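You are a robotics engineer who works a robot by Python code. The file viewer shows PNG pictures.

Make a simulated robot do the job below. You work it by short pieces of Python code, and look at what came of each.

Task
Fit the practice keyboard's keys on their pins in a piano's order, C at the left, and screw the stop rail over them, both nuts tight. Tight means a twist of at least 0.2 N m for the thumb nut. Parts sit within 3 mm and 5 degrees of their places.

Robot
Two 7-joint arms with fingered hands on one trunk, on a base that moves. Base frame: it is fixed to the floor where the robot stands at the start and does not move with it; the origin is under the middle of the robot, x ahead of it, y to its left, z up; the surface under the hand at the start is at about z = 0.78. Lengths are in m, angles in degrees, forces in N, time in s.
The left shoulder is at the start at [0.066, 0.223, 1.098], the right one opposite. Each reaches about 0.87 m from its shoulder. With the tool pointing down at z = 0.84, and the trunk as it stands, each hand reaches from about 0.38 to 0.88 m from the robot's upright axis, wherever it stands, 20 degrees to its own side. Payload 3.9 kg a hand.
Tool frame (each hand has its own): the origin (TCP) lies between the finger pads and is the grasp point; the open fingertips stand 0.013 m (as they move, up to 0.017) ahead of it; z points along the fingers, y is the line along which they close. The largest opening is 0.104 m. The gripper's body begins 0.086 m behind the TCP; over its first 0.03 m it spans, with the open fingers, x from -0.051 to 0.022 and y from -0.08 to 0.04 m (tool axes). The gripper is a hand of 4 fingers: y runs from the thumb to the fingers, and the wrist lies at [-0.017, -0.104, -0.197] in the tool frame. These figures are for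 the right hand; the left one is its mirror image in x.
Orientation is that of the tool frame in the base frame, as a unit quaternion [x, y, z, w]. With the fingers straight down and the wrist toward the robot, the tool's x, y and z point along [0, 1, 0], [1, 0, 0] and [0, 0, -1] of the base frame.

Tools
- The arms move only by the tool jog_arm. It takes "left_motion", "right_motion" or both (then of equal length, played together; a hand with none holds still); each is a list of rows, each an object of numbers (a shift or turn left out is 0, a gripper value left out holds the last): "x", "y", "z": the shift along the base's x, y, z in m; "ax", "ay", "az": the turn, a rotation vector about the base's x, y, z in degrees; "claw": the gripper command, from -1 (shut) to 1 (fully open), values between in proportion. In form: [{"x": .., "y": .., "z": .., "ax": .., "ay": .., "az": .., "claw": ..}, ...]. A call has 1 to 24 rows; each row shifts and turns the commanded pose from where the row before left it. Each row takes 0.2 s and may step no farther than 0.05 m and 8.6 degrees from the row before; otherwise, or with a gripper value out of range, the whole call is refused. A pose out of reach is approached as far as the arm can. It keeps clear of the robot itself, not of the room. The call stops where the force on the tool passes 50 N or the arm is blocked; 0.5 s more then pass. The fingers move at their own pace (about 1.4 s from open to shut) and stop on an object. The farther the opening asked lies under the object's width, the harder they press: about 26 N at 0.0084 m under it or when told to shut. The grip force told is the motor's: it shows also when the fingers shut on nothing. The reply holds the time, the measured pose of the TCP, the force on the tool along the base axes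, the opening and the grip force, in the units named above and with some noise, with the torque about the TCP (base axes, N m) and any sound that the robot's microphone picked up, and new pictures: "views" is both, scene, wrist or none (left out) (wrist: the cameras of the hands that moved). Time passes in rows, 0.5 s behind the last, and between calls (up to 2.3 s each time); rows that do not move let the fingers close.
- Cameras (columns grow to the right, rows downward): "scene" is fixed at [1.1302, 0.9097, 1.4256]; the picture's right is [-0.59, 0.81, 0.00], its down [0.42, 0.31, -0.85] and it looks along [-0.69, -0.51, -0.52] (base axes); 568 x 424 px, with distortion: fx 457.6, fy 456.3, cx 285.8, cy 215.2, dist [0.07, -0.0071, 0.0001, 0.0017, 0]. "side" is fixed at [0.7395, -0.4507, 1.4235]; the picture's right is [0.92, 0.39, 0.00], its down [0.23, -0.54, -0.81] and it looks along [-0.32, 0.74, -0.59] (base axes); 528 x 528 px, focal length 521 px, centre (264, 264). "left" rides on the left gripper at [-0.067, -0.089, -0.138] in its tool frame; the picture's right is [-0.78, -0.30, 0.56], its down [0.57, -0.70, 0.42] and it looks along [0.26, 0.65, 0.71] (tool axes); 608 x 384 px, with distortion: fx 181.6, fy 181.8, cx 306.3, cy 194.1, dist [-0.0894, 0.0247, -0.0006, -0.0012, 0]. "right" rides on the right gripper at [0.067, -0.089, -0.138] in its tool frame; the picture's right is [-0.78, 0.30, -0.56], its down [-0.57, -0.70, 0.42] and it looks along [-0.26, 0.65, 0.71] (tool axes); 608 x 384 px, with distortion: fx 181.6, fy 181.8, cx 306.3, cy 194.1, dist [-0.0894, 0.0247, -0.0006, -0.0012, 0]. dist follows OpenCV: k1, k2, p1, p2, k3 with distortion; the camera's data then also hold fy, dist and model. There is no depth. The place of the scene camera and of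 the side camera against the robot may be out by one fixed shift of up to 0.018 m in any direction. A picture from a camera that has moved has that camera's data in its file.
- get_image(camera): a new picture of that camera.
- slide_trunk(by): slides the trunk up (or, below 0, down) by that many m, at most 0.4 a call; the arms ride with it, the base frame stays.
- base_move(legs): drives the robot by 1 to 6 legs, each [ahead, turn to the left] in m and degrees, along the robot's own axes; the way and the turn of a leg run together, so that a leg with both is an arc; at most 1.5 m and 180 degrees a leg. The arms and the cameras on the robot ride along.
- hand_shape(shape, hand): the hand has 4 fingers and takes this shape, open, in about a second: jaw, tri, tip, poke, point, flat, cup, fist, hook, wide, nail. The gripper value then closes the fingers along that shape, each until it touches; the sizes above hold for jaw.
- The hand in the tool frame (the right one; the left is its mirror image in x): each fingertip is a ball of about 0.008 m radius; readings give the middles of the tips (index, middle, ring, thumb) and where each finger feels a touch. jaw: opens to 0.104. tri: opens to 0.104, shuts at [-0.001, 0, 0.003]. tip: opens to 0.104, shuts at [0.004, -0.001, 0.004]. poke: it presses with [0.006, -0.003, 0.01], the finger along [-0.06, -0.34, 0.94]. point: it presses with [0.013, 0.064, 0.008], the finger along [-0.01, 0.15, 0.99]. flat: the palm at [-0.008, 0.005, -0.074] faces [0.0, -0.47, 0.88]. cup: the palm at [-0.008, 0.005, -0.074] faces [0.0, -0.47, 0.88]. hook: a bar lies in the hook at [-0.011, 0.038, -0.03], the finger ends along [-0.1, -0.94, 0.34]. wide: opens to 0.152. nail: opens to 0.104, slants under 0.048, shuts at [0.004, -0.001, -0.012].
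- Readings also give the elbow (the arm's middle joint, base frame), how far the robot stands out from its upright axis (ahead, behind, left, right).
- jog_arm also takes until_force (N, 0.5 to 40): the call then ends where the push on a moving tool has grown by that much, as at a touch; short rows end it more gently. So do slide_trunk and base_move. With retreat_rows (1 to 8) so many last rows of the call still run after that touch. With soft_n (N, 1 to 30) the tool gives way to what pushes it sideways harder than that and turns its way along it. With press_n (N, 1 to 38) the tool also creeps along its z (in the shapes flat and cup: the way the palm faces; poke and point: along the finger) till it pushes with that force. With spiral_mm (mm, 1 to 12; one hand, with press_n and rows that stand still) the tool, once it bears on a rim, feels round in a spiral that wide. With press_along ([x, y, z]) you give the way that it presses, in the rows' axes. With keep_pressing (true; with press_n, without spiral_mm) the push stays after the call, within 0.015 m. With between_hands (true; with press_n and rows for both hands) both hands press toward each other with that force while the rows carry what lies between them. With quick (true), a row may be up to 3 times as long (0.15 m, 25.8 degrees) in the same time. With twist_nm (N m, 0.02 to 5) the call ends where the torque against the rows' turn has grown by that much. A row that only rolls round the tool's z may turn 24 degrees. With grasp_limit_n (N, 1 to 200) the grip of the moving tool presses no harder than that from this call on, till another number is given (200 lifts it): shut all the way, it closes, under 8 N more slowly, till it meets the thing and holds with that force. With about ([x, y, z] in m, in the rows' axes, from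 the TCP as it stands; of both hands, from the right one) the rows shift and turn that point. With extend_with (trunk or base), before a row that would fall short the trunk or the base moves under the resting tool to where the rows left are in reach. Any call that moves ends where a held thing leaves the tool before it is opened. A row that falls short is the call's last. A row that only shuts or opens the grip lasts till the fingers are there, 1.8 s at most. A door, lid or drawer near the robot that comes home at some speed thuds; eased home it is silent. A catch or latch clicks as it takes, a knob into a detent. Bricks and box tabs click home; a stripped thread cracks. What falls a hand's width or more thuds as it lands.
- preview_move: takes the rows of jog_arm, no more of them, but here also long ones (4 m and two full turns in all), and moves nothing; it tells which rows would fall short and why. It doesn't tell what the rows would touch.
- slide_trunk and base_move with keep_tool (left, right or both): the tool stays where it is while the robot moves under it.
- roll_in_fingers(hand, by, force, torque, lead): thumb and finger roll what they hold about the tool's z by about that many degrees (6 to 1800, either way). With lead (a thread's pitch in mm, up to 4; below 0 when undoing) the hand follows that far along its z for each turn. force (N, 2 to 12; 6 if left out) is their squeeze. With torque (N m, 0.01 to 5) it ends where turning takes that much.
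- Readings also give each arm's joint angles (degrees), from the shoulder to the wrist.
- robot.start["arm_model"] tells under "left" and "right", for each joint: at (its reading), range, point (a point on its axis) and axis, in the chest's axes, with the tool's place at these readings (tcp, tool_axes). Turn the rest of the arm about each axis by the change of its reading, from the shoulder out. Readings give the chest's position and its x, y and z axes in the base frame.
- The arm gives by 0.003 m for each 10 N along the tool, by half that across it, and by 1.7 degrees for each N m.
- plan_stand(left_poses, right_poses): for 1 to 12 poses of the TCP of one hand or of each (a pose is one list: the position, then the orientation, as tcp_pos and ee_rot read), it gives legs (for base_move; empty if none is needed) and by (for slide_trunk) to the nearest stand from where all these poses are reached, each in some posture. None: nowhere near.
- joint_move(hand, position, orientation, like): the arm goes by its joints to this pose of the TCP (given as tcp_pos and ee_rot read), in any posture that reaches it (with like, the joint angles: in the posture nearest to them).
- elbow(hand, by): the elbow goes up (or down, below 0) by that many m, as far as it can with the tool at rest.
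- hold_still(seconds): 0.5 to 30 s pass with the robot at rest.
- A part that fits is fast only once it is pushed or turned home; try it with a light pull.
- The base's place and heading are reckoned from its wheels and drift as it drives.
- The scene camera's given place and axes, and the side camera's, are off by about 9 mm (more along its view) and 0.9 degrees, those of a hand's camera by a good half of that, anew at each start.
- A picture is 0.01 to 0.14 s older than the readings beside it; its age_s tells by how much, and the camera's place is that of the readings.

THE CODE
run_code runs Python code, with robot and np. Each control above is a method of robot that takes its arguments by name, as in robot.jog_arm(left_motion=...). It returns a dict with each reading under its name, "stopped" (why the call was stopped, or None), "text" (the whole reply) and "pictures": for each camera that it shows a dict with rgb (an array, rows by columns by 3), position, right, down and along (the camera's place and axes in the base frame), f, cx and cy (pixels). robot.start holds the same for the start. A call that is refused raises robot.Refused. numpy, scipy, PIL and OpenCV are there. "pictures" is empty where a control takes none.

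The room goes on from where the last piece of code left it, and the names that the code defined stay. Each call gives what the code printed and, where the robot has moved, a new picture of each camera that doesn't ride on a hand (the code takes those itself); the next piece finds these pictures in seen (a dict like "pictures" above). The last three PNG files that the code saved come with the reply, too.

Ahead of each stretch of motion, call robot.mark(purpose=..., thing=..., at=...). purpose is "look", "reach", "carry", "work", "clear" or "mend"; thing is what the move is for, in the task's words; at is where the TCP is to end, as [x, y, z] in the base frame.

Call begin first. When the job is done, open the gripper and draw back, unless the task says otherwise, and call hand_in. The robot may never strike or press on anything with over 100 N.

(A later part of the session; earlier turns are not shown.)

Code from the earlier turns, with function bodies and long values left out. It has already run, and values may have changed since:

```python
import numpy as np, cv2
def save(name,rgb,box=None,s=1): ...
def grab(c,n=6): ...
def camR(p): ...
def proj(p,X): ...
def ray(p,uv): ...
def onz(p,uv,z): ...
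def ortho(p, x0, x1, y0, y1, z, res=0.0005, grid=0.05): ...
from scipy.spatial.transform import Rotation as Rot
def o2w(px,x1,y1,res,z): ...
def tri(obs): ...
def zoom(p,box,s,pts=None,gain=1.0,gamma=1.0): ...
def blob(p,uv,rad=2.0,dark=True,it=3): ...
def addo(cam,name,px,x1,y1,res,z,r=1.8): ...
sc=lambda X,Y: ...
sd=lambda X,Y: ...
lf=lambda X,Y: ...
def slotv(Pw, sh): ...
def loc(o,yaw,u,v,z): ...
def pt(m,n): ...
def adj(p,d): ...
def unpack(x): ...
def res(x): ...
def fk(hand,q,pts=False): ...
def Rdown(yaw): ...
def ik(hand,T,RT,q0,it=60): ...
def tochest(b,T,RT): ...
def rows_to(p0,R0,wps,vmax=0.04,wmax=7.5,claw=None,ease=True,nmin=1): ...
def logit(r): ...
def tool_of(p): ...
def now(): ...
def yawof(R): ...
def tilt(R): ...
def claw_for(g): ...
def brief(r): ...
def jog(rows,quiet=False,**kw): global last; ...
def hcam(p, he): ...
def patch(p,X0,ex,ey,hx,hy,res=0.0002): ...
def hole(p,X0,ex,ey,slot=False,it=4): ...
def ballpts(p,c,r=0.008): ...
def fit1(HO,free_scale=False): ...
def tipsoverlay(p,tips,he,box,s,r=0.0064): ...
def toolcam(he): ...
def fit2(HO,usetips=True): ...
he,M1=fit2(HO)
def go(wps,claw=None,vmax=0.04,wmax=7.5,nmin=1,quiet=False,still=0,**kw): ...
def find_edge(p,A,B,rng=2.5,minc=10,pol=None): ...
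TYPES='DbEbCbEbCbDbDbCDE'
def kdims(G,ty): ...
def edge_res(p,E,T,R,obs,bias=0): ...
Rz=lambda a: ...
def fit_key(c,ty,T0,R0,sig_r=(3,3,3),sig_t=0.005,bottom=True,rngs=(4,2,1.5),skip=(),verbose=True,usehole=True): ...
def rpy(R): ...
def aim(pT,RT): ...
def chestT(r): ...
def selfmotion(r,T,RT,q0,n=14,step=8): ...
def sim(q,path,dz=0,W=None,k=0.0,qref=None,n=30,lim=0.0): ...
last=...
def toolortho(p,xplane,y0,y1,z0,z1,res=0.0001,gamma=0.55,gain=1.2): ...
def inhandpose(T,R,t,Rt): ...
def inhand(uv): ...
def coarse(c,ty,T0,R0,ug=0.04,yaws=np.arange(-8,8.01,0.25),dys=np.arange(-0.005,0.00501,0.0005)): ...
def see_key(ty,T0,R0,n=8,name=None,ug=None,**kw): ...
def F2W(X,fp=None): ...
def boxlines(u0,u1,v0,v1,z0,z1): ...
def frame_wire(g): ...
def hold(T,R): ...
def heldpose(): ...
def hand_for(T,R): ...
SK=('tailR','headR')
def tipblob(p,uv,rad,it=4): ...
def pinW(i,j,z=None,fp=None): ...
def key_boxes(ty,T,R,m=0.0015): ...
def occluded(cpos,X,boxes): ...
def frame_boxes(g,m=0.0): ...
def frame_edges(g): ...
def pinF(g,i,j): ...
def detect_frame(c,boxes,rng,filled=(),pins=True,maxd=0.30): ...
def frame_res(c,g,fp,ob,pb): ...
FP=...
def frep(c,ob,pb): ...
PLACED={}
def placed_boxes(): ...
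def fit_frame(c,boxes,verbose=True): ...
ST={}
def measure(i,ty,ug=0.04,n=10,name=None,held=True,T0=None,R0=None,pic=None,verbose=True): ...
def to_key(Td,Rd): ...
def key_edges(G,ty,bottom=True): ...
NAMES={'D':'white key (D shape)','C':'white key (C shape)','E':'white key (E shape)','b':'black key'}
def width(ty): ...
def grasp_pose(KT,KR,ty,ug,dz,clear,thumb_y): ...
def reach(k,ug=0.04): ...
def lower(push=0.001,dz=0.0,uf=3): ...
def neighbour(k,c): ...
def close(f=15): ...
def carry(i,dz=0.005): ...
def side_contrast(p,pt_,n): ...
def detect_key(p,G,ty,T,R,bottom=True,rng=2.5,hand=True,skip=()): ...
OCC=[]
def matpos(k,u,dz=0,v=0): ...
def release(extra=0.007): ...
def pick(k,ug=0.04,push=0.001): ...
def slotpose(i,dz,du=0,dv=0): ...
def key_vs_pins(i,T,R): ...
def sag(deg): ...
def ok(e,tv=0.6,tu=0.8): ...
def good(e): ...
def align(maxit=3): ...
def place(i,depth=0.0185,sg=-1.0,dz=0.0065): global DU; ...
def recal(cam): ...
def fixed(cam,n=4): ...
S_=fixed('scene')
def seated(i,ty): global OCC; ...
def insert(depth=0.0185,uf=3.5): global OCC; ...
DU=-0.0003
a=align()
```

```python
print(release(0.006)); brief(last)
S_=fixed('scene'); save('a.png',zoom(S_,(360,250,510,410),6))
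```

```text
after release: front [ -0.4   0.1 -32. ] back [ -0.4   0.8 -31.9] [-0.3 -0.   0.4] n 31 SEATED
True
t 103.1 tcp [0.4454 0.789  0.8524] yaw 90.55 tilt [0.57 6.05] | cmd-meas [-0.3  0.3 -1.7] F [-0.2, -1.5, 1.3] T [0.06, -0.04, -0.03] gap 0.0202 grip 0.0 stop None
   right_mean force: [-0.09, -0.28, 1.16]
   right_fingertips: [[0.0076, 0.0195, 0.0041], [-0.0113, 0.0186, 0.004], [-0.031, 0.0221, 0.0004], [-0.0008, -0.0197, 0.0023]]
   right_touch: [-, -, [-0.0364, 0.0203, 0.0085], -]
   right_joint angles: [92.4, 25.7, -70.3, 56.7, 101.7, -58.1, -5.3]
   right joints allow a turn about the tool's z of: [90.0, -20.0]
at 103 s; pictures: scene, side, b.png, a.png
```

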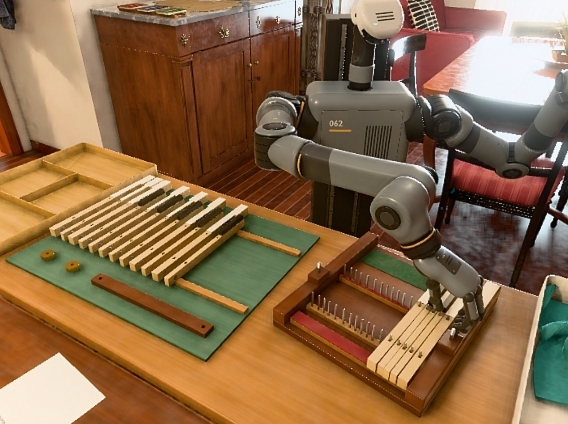

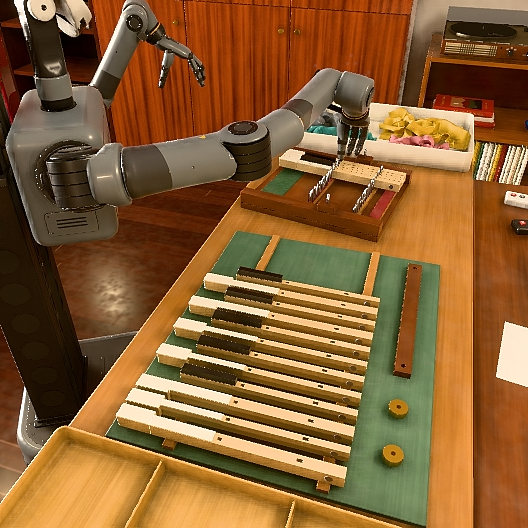

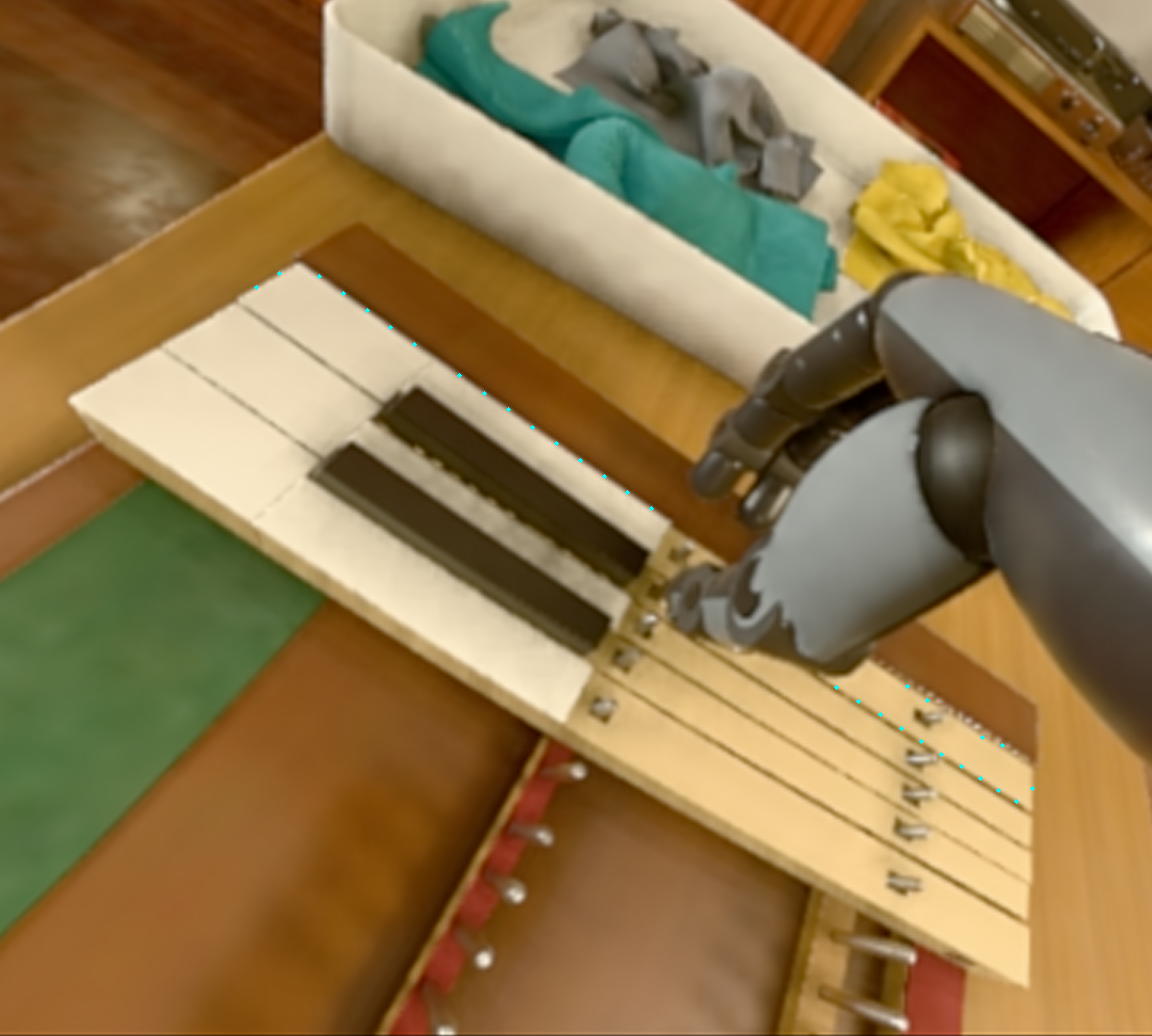

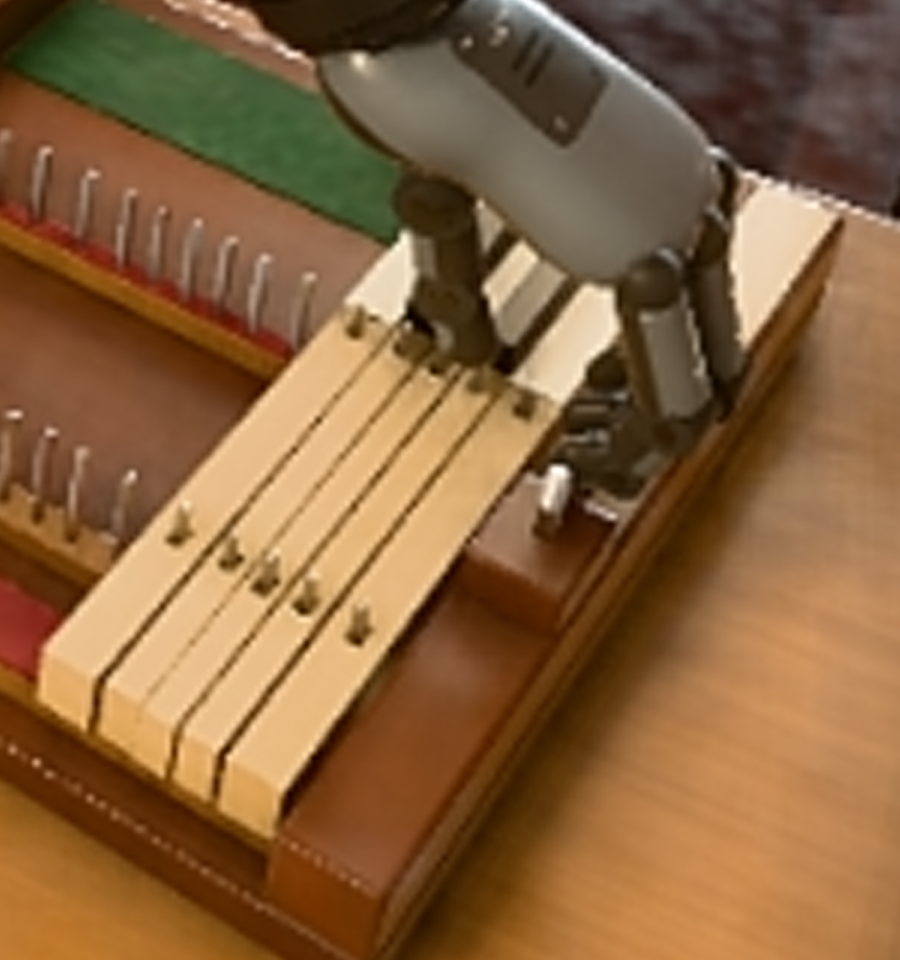

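```python
import inspect
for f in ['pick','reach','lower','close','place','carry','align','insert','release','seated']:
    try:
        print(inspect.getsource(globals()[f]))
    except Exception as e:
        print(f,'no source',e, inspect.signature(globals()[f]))
p=robot.get_image(camera='side')
print(type(p), p.keys())
```

```text
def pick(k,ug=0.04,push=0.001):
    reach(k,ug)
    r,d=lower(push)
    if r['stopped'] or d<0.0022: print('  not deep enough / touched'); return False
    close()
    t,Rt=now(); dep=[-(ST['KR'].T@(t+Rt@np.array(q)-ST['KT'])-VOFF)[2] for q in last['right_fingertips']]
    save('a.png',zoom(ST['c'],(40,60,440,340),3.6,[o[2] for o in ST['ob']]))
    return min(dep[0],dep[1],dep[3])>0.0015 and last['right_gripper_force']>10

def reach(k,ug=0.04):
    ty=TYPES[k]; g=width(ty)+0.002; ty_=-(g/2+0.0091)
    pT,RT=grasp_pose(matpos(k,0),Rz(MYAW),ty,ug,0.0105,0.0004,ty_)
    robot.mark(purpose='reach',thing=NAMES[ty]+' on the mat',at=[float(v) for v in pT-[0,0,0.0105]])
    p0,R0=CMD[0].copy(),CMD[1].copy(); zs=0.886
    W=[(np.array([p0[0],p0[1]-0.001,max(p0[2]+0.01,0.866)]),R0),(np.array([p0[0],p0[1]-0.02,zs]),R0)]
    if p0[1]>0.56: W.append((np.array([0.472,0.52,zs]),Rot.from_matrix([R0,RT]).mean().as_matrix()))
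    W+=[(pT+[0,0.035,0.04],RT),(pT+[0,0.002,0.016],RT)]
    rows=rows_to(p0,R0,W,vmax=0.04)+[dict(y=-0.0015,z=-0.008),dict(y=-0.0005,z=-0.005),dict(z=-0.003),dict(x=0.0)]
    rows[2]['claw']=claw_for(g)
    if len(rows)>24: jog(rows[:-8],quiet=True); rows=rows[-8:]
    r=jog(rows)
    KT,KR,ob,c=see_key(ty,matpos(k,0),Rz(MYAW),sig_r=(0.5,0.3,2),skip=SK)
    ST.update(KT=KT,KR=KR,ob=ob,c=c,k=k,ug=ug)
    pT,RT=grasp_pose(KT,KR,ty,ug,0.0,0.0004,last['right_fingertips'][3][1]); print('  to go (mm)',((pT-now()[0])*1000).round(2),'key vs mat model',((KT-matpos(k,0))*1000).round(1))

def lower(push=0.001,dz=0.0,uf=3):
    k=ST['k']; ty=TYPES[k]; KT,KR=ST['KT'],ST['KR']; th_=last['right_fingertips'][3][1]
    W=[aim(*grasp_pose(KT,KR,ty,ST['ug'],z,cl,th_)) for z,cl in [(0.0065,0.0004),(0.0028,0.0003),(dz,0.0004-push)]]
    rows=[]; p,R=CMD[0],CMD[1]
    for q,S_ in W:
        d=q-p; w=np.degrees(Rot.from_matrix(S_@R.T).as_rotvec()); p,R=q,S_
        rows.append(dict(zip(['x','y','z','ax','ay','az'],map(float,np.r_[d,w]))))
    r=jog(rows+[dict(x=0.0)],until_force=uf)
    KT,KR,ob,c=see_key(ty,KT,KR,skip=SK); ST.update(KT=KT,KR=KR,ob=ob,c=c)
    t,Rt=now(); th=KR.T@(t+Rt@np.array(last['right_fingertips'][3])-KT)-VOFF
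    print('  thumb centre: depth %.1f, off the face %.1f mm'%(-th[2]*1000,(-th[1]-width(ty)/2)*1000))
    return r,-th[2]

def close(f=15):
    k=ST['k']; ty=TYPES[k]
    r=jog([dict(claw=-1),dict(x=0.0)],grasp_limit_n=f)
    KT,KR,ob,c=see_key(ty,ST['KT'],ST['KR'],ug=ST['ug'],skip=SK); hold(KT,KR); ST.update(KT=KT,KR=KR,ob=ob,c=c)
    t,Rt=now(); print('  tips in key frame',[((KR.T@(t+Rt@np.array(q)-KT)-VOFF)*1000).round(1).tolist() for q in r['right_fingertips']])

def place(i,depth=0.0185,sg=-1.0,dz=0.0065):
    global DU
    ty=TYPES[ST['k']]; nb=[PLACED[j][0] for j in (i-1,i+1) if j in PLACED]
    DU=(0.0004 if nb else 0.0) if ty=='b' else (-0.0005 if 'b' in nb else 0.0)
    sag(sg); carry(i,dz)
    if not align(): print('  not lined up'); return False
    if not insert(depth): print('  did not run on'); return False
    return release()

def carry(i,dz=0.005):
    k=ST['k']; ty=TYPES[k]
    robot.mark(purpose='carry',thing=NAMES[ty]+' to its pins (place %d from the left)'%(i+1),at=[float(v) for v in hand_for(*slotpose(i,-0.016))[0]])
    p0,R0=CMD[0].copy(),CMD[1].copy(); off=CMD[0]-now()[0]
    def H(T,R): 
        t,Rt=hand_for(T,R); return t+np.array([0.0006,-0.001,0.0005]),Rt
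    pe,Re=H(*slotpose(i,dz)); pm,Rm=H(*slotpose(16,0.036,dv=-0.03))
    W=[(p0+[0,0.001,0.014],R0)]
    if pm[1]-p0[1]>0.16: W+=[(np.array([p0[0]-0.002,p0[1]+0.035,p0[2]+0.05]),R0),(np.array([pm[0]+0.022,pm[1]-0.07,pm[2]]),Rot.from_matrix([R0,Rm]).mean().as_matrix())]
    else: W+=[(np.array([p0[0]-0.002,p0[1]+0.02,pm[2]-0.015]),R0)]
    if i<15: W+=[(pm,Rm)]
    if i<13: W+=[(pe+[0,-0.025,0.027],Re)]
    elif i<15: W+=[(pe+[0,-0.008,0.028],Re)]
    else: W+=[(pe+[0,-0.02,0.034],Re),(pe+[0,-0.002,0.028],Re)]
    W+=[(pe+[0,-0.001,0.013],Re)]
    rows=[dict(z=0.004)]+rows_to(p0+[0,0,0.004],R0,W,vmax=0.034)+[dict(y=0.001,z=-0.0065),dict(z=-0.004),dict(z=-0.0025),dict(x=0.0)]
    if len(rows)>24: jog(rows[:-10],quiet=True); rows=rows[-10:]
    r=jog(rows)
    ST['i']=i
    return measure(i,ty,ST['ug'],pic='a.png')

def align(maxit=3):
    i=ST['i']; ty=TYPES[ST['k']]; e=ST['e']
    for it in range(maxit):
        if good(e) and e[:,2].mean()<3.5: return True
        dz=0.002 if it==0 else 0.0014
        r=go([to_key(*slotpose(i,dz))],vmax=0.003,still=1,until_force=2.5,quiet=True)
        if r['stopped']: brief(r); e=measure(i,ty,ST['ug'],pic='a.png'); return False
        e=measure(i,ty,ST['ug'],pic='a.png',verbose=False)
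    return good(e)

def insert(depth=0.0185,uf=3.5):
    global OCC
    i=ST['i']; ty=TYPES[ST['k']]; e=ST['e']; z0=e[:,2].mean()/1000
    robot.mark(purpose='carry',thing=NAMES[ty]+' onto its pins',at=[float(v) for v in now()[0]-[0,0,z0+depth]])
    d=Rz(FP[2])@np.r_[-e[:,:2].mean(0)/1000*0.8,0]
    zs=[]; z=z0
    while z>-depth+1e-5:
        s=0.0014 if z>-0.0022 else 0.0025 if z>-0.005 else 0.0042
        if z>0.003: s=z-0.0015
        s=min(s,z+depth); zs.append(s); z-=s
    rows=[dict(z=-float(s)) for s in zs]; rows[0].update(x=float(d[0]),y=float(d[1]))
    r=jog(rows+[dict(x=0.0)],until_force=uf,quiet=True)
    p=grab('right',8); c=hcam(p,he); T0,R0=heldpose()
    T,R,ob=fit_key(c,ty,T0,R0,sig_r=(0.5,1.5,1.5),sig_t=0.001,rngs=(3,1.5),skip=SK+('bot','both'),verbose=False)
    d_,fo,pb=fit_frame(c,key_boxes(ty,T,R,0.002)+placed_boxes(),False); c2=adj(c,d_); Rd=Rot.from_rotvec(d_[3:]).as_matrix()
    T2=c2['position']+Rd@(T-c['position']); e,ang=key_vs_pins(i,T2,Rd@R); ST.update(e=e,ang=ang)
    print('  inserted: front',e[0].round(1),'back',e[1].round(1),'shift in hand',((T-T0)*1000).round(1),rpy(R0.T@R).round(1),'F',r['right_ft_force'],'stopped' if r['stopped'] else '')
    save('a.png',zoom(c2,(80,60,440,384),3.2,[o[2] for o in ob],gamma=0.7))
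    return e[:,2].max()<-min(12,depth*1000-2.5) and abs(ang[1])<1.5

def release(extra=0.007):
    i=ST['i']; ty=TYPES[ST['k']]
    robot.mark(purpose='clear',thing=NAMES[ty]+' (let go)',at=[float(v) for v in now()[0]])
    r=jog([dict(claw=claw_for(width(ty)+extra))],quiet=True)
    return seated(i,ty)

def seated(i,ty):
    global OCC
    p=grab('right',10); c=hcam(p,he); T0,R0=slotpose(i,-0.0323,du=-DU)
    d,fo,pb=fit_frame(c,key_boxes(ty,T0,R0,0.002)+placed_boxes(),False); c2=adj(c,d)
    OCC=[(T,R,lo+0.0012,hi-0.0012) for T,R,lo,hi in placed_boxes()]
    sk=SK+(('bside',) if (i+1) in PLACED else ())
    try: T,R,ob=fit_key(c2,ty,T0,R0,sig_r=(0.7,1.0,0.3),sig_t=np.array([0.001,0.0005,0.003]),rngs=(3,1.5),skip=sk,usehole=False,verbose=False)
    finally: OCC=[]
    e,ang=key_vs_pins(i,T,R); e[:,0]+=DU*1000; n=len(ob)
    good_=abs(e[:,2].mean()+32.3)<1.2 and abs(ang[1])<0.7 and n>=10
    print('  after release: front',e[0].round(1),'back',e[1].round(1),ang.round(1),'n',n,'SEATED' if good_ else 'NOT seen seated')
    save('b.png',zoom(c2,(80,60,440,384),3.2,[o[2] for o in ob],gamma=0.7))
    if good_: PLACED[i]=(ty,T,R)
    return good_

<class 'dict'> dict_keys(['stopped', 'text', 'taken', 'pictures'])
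at 103 s; pictures: none, as the robot has not moved
```

```python
from PIL import Image
ps=robot.get_image(camera='side')['pictures']['side']; pc=robot.get_image(camera='scene')['pictures']['scene']
Image.fromarray(ps['rgb']).resize((1056,1056),Image.LANCZOS).save('a.png'); Image.fromarray(pc['rgb']).resize((1136,848),Image.LANCZOS).save('b.png')
```

```text
at 103 s; pictures: a.png, b.png
```

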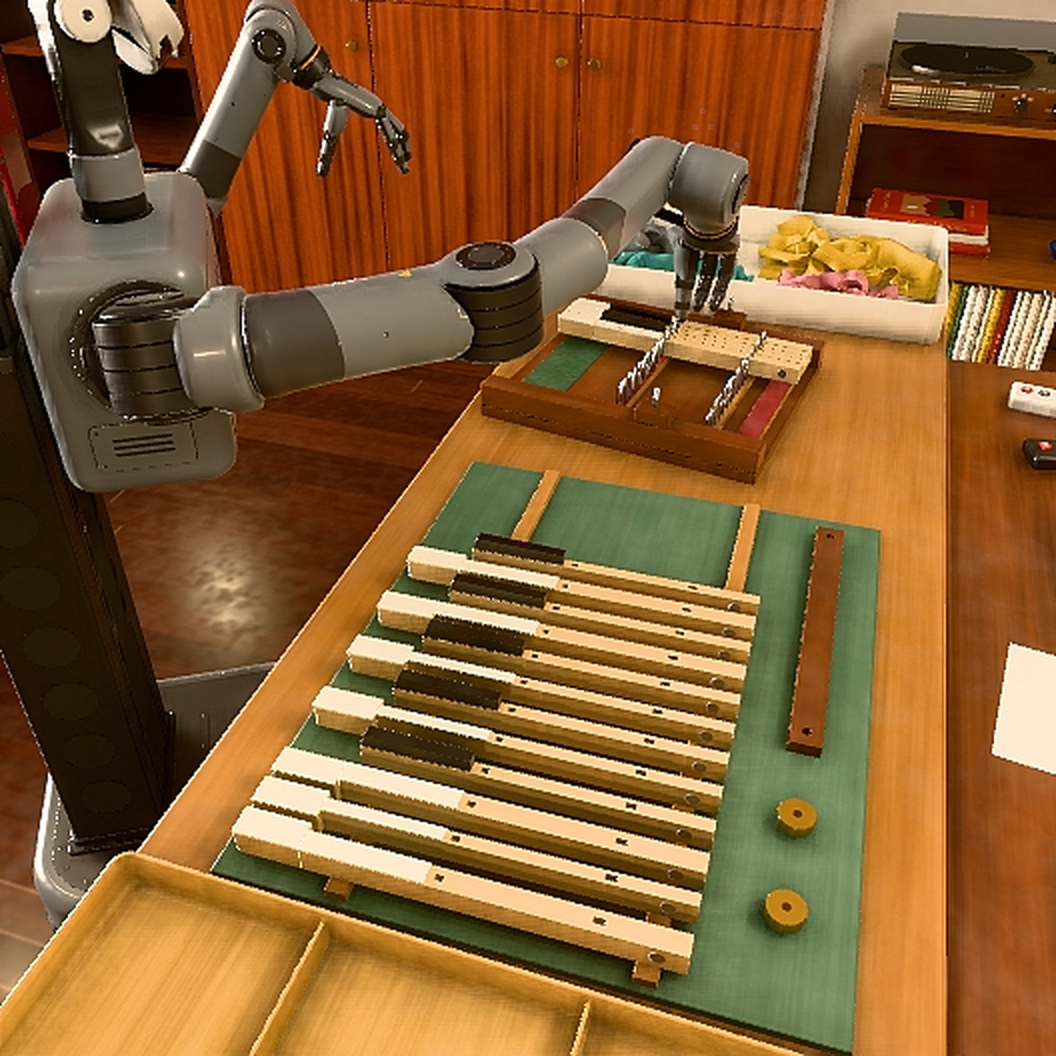

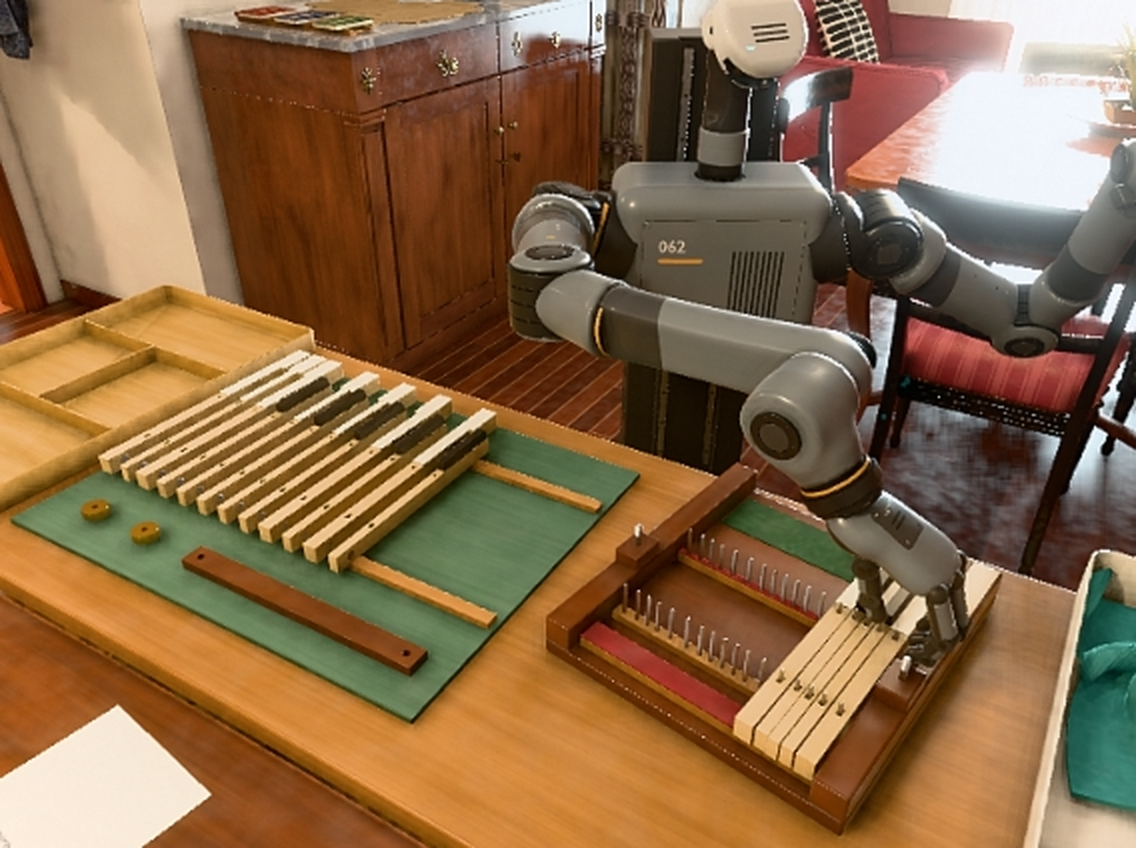

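```python
ok=pick(5,0.04); print(ok)
```

```text
t 106.8 tcp [0.5218 0.2763 0.8266] yaw 98.18 tilt [-0.87  6.06] | cmd-meas [ 1.5 -1.3 -0.1] F [-0.1, 0.7, 0.0] T [0.03, 0.0, -0.04] gap 0.011 grip 0.0 stop None
   right_fingertips: [[0.0079, 0.014, 0.0044], [-0.011, 0.0142, 0.0037], [-0.0316, 0.0138, 0.0006], [-0.0002, -0.0152, 0.003]]
   right_joint angles: [60.7, 111.0, -61.7, 109.1, 141.7, -64.8, -54.9]
   right joints allow a turn about the tool's z of: [190.0, -140.0]
  fit n 37 med 0.05 sd mm [0.24 0.14 0.26] deg [0.22 0.14 0.08] {'woodL': (7, -0.0), 'woodR': (7, -0.04), 'rear': (1, -0.0), 'bside': (7, 0.23), 'bot': (14, -0.02), 'bfront': (1, 0.0)} [array([ 0.08, -0.26])]
  key [0.4832 0.2719 0.8148] rpy [-0.21 -0.09  5.25] in hand [-38.8    1.1  -11.95] [-0.21 -0.22 -2.93]
  to go (mm) [  0.58  -0.63 -10.46] key vs mat model [-0.9  0.9  0.2]
t 107.8 tcp [0.5227 0.2765 0.8162] yaw 98.04 tilt [-0.89  5.98] | cmd-meas [ 1.1 -1.1 -0.2] F [0.3, -0.1, -0.5] T [-0.01, -0.02, 0.0] gap 0.011 grip 0.1 stop None
   right_fingertips: [[0.0079, 0.014, 0.0044], [-0.011, 0.0142, 0.0037], [-0.0316, 0.0138, 0.0006], [-0.0002, -0.0152, 0.003]]
   right_joint angles: [59.9, 110.6, -62.2, 109.2, 141.4, -63.6, -55.6]
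   right joints allow a turn about the tool's z of: [190.0, -140.0]
  fit n 38 med 0.08 sd mm [0.21 0.17 0.22] deg [0.33 0.12 0.09] {'woodL': (6, 0.05), 'woodR': (8, -0.13), 'rear': (1, 0.0), 'bside': (7, 0.36), 'bot': (15, -0.0), 'bfront': (1, 0.03)} [array([-0.01,  0.33])]
  key [0.4831 0.2742 0.8145] rpy [-5.29 -0.36  5.02] in hand [-39.52   3.26  -1.81] [-5.24 -0.41 -3.02]
  thumb centre: depth 4.4, off the face 9.9 mm
t 109.0 tcp [0.5227 0.2765 0.8162] yaw 98.03 tilt [-0.89  5.95] | cmd-meas [ 1.1 -1.1 -0.1] F [-0.2, 0.3, 0.2] T [0.02, 0.01, 0.03] gap 0.0055 grip 15.1 stop None
   right_mean force: [-0.11, 0.13, 0.02]
   right_fingertips: [[0.008, 0.0114, 0.004], [-0.0113, 0.0085, 0.0037], [-0.0296, 0.0054, -0.0005], [-0.0001, -0.0121, 0.003]]
   right_touch: [[0.0079, 0.0053, 0.0042], [-0.0093, 0.0027, 0.0038], [-0.0286, 0.0018, -0.0006], [-0.0014, -0.0068, 0.0027]]
   right_joint angles: [59.9, 110.6, -62.2, 109.3, 141.4, -63.6, -55.6]
   right joints allow a turn about the tool's z of: [190.0, -140.0]
  fit n 36 med 0.04 sd mm [0.19 0.15 0.22] deg [0.25 0.11 0.08] {'woodL': (6, 0.04), 'woodR': (7, -0.03), 'rear': (1, 0.01), 'bside': (7, 0.05), 'bot': (14, -0.01), 'bfront': (1, 0.0)} [array([ 0.01, -0.03])]
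  key [0.4831 0.2769 0.8157] rpy [-3.06  0.06  0.25] in hand [-39.13   5.93  -0.43] [-3.01  0.06 -7.77]
  tips in key frame [[30.4, 10.7, -3.6], [49.8, 10.5, -5.3], [68.7, 9.8, -3.0], [41.6, -11.5, -4.6]]
True
at 109 s; pictures: scene, side, a.png
```

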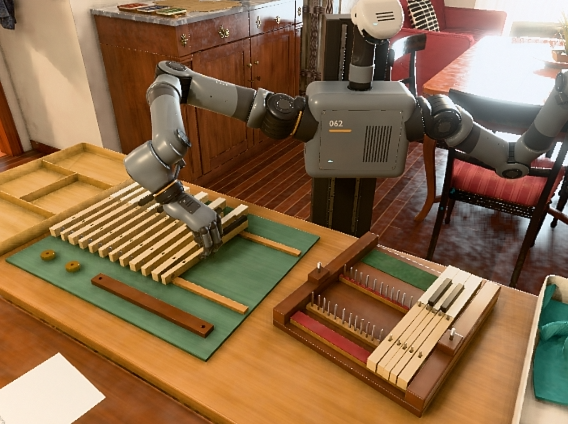

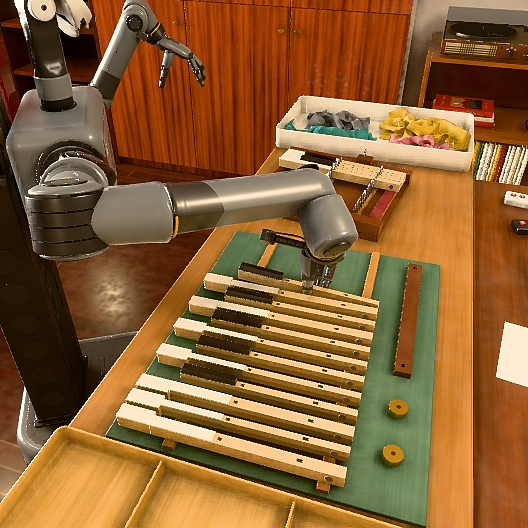

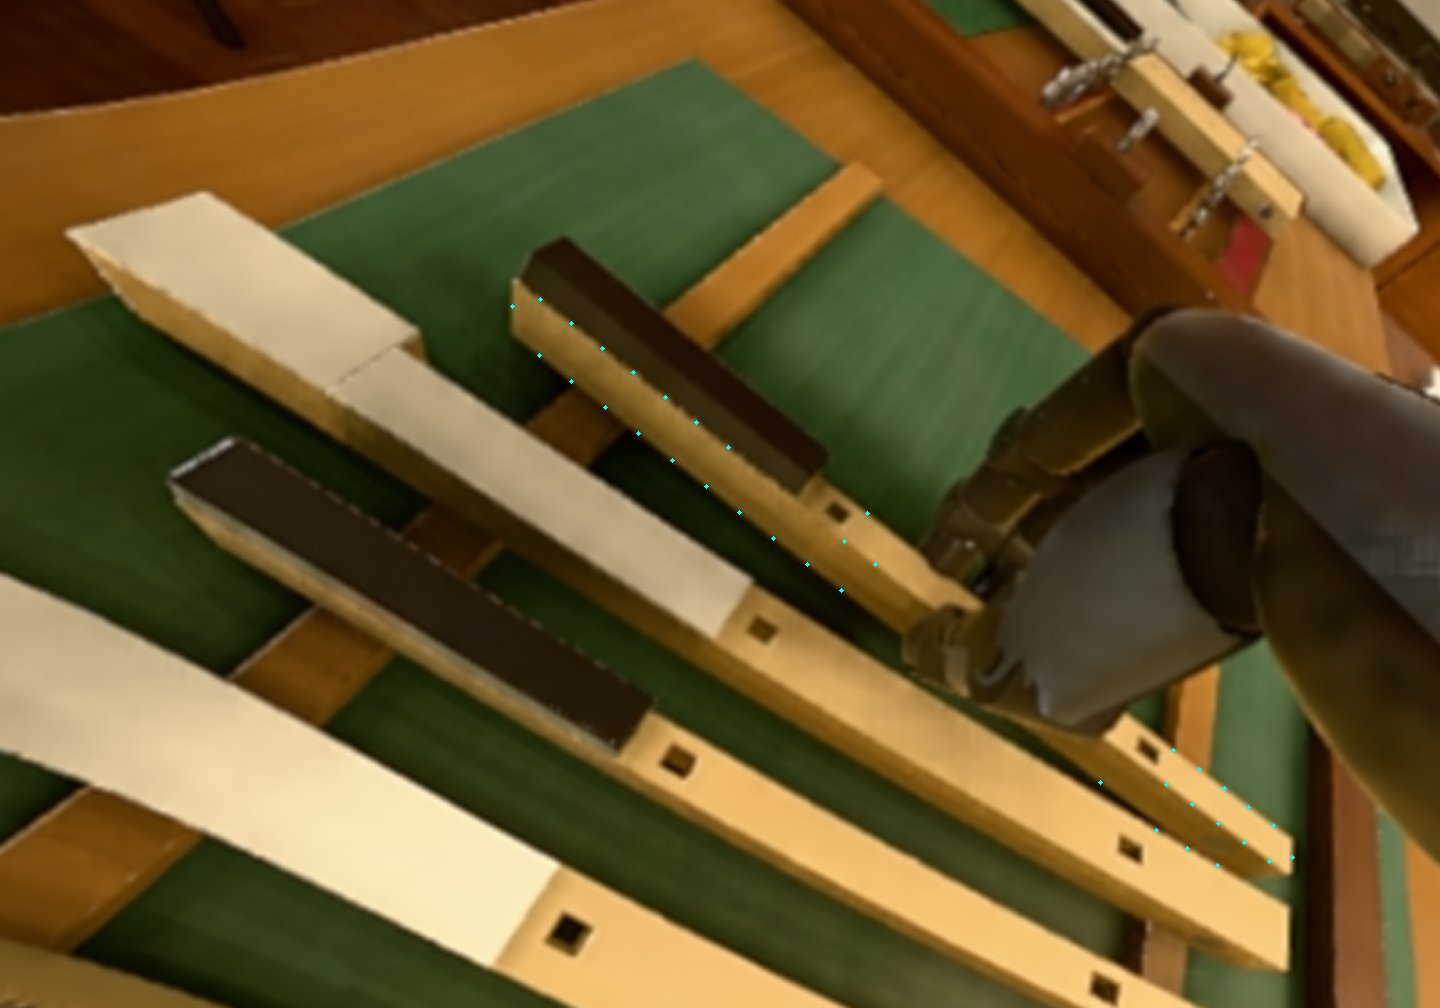

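```python
ok=place(6,depth=0.0185,sg=-1.2); print(ok)
```

```text
t 112.9 tcp [0.4755 0.6993 0.8639] yaw 93.51 tilt [2.79 6.96] | cmd-meas [0.1 0.5 1.2] F [-0.6, -0.1, -0.3] T [-0.02, -0.01, 0.0] gap 0.0046 grip 14.5 stop None
   right_fingertips: [[0.008, 0.0114, 0.004], [-0.0113, 0.0085, 0.0037], [-0.0296, 0.0054, -0.0005], [-0.0001, -0.0121, 0.003]]
   right_touch: [[0.0072, 0.0066, 0.004], [-0.0099, 0.0023, 0.0046], [-0.0289, 0.0006, -0.0001], [-0.0006, -0.0059, 0.0034]]
   right_joint angles: [86.2, 45.7, -67.4, 78.2, 105.7, -57.3, -8.2]
   right joints allow a turn about the tool's z of: [140.0, -40.0]
  fit n 37 med 0.06 sd mm [0.2  0.15 0.23] deg [0.27 0.12 0.08] {'woodL': (5, -0.02), 'woodR': (8, -0.09), 'rear': (1, -0.03), 'bside': (7, 0.12), 'bot': (15, 0.02), 'bfront': (1, 0.02)} [array([0.05, 0.05])]
  frame: edges 49 pins 17 cam corr [-0.97  0.18 -1.13] [ 0.28 -0.   -0.04] sd [0.21 0.22 0.13] med px 0.08
  in hand [-40.26   6.74  -1.28] [-2.69 -0.64 -8.3 ] | holes-pins (u,v,z): front [-1.72  0.23  5.23] back [-1.74 -0.9   4.07] rpy [ 0.65  0.6  -0.59]
  in hand [-40.27   7.09  -1.84] [-2.87 -0.84 -8.42] | holes-pins (u,v,z): front [0.16 0.05 1.55] back [ 0.16 -0.39  1.7 ] rpy [-0.26 -0.07 -0.23]
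  inserted: front [ -0.7   0.5 -15.7] back [ -0.8   0.1 -19.1] shift in hand [ 0.8 -0.1  1.5] [-0.1  1.9  0.1] F [-1.9, 0.1, -0.9] 
  did not run on
False
at 116 s; pictures: scene, side, a.png
```

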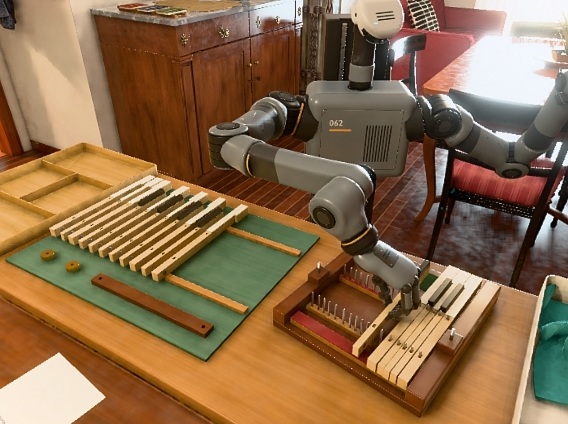

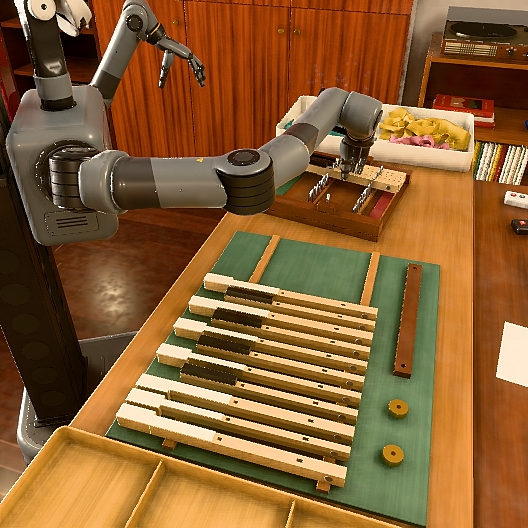

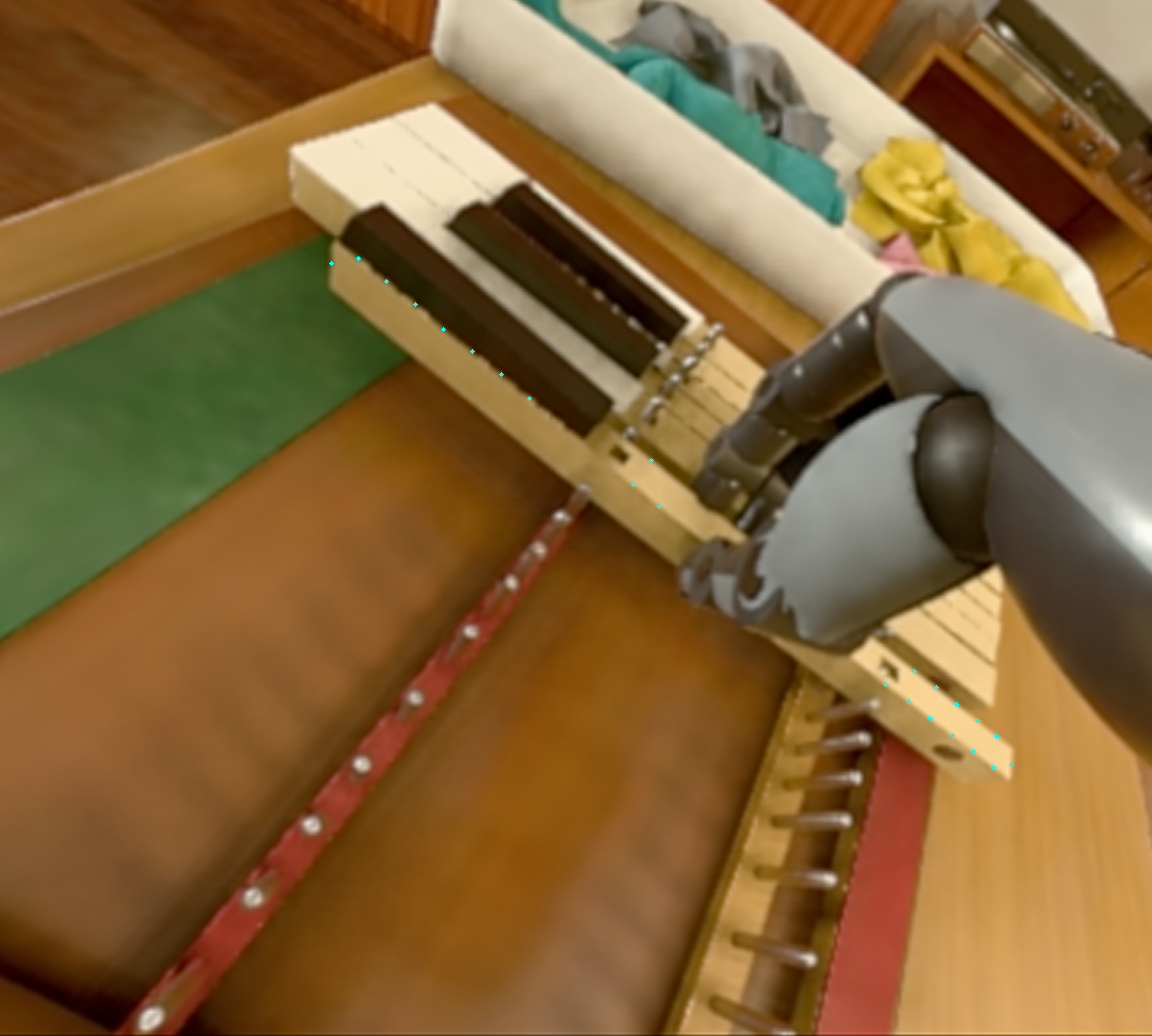

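```python
ok=release(); print(ok)
```

```text
after release: front [ -0.9   0.1 -32. ] back [ -0.9   0.5 -32.2] [0.2 0.1 0.2] n 41 SEATED
True
at 117 s; pictures: scene, side, b.png
```

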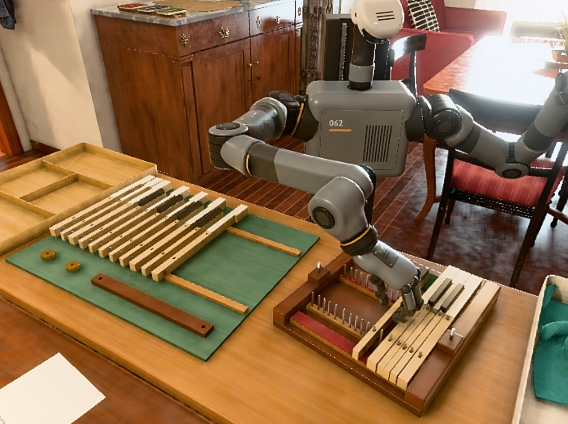

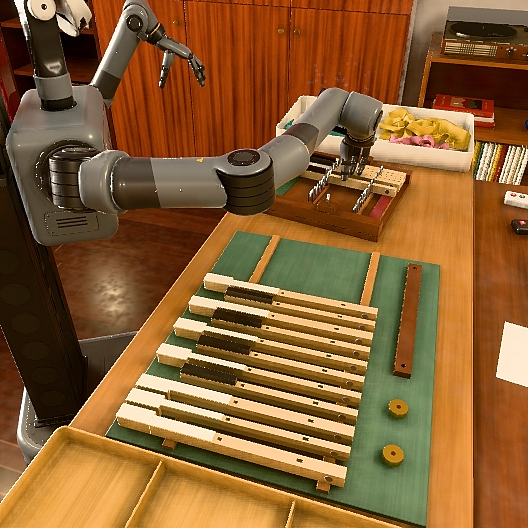

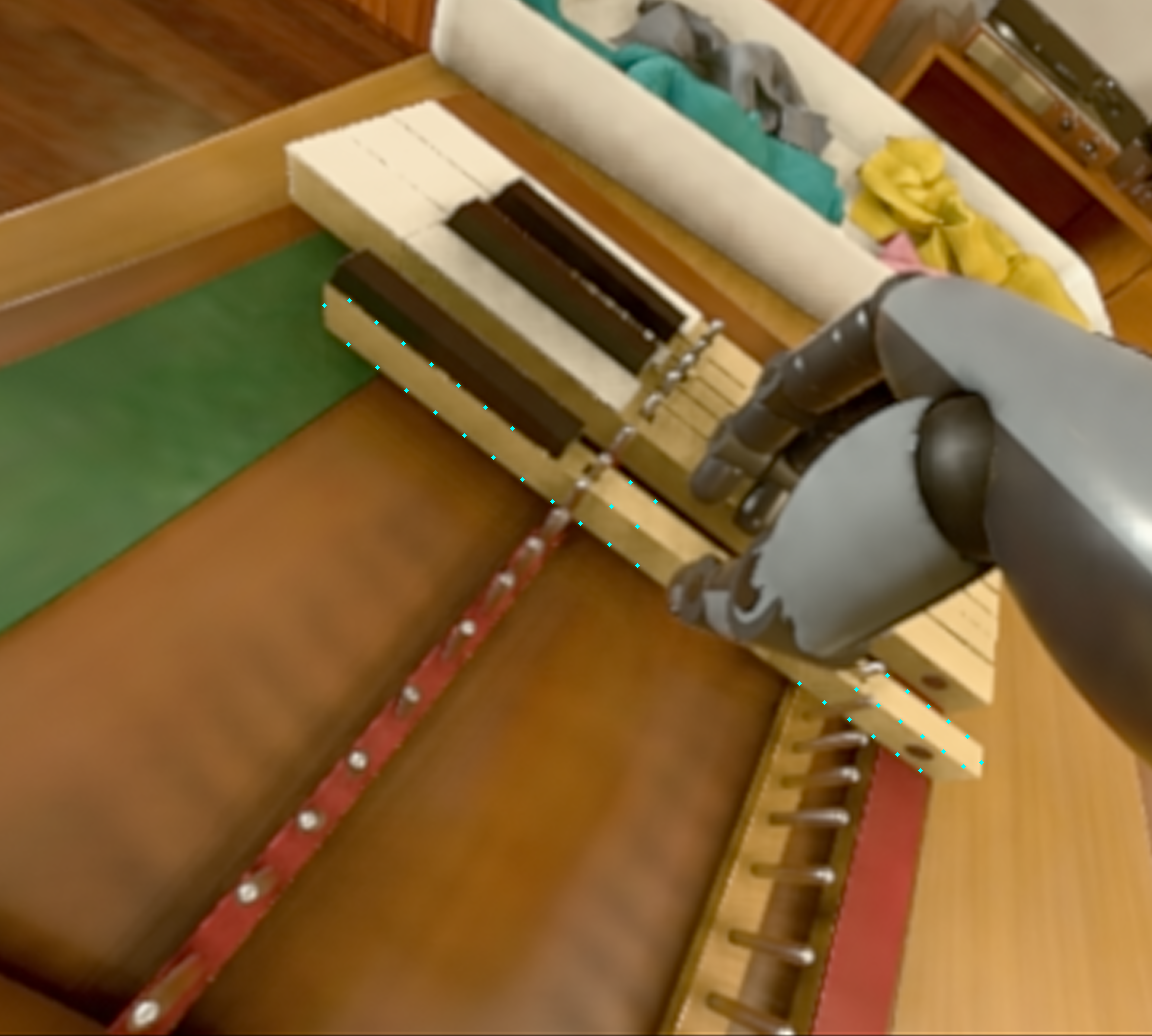

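```python
src=inspect.getsource(insert).replace("return e[:,2].max()<-min(12,depth*1000-2.5) and abs(ang[1])<1.5","return e[:,2].max()<-min(12,depth*1000-3.5) and abs(ang[1])<2.6")
SRC=globals().get('SRC',{}); SRC['insert']=src; exec(src,globals())
ok=pick(6,0.04); print(ok)
```

```text
t 120.5 tcp [0.5246 0.242  0.8266] yaw 98.10 tilt [-0.79  6.07] | cmd-meas [ 1.6  1.1 -0.1] F [0.7, 0.3, 0.1] T [0.0, -0.01, -0.05] gap 0.0148 grip 0.1 stop None
   right_fingertips: [[0.0083, 0.0167, 0.0045], [-0.0112, 0.0161, 0.0045], [-0.0316, 0.0172, 0.0007], [-0.0002, -0.0181, 0.0031]]
   right_joint angles: [59.3, 114.6, -62.8, 107.5, 145.2, -66.7, -60.8]
   right joints allow a turn about the tool's z of: [160.0, -140.0]
  fit n 49 med 0.03 sd mm [0.11 0.08 0.12] deg [0.22 0.06 0.04] {'woodL': (5, 0.02), 'tailL': (9, 0.01), 'headL': (5, 0.0), 'woodR': (7, -0.0), 'rear': (1, 0.02), 'front': (2, -0.0), 'plate': (1, -0.0), 'bot': (15, -0.04), 'both': (4, 0.08)} [array([ 0.02, -0.04])]
  key [0.4867 0.239  0.8149] rpy [-0.43  0.08  5.25] in hand [-37.93   2.4  -11.83] [-0.5  -0.05 -2.85]
  to go (mm) [  1.23   1.04 -10.35] key vs mat model [-0.4 -0.1  0.3]
t 121.6 tcp [0.5259 0.2432 0.8152] yaw 98.15 tilt [-0.67  6.05] | cmd-meas [1.5 2.  1. ] F [-0.1, -0.8, 0.5] T [0.01, 0.01, 0.02] gap 0.0148 grip 0.0 stop None
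   right_fingertips: [[0.0083, 0.0167, 0.0045], [-0.0112, 0.0161, 0.0045], [-0.0316, 0.0172, 0.0007], [-0.0002, -0.0181, 0.0031]]
   right_joint angles: [58.6, 113.9, -63.4, 107.6, 144.8, -65.4, -61.3]
   right joints allow a turn about the tool's z of: [200.0, -140.0]
  fit n 51 med 0.04 sd mm [0.12 0.08 0.11] deg [0.24 0.06 0.04] {'woodL': (6, 0.02), 'tailL': (9, -0.01), 'headL': (5, 0.01), 'woodR': (8, -0.02), 'rear': (1, 0.02), 'front': (2, -0.0), 'plate': (1, -0.04), 'bot': (15, -0.02), 'both': (4, 0.11)} [array([-0.01,  0.17])]
  key [0.4871 0.2394 0.8137] rpy [-0.46  0.07  5.38] in hand [-38.89   1.75  -1.59] [-0.65 -0.02 -2.76]
  thumb centre: depth 3.1, off the face 8.9 mm
t 122.8 tcp [0.526  0.2433 0.8149] yaw 98.14 tilt [-0.67  6.05] | cmd-meas [1.4 1.9 1.3] F [-0.2, -0.3, -0.3] T [-0.02, -0.04, 0.01] gap 0.0086 grip 14.6 stop None
   right_mean force: [-0.36, 0.22, -0.04]
   right_fingertips: [[0.0072, 0.0132, 0.0042], [-0.0108, 0.0116, 0.0042], [-0.03, 0.0097, 0.0009], [-0.0002, -0.0151, 0.0032]]
   right_touch: [[0.0087, 0.0083, 0.0044], [-0.0107, 0.0058, 0.0048], [-0.0299, 0.0048, 0.0009], [-0.0004, -0.0092, 0.0034]]
   right_joint angles: [58.6, 113.9, -63.4, 107.6, 144.7, -65.4, -61.4]
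   right joints allow a turn about the tool's z of: [200.0, -140.0]
  fit n 51 med 0.04 sd mm [0.14 0.09 0.12] deg [0.23 0.06 0.04] {'woodL': (6, 0.06), 'tailL': (9, 0.03), 'headL': (5, -0.03), 'woodR': (8, -0.02), 'rear': (1, 0.04), 'front': (2, 0.0), 'plate': (1, -0.07), 'bot': (15, -0.03), 'both': (4, 0.1)} [array([ 0.1 , -0.02])]
  key [0.4868 0.2421 0.8138] rpy [-0.51  0.1   2.83] in hand [-38.93   4.38  -1.16] [-0.7  -0.   -5.31]
  tips in key frame [[31.0, 12.7, -3.5], [49.0, 12.8, -5.4], [68.5, 12.6, -4.1], [41.1, -14.8, -3.6]]
True
at 123 s; pictures: scene, side, a.png
```

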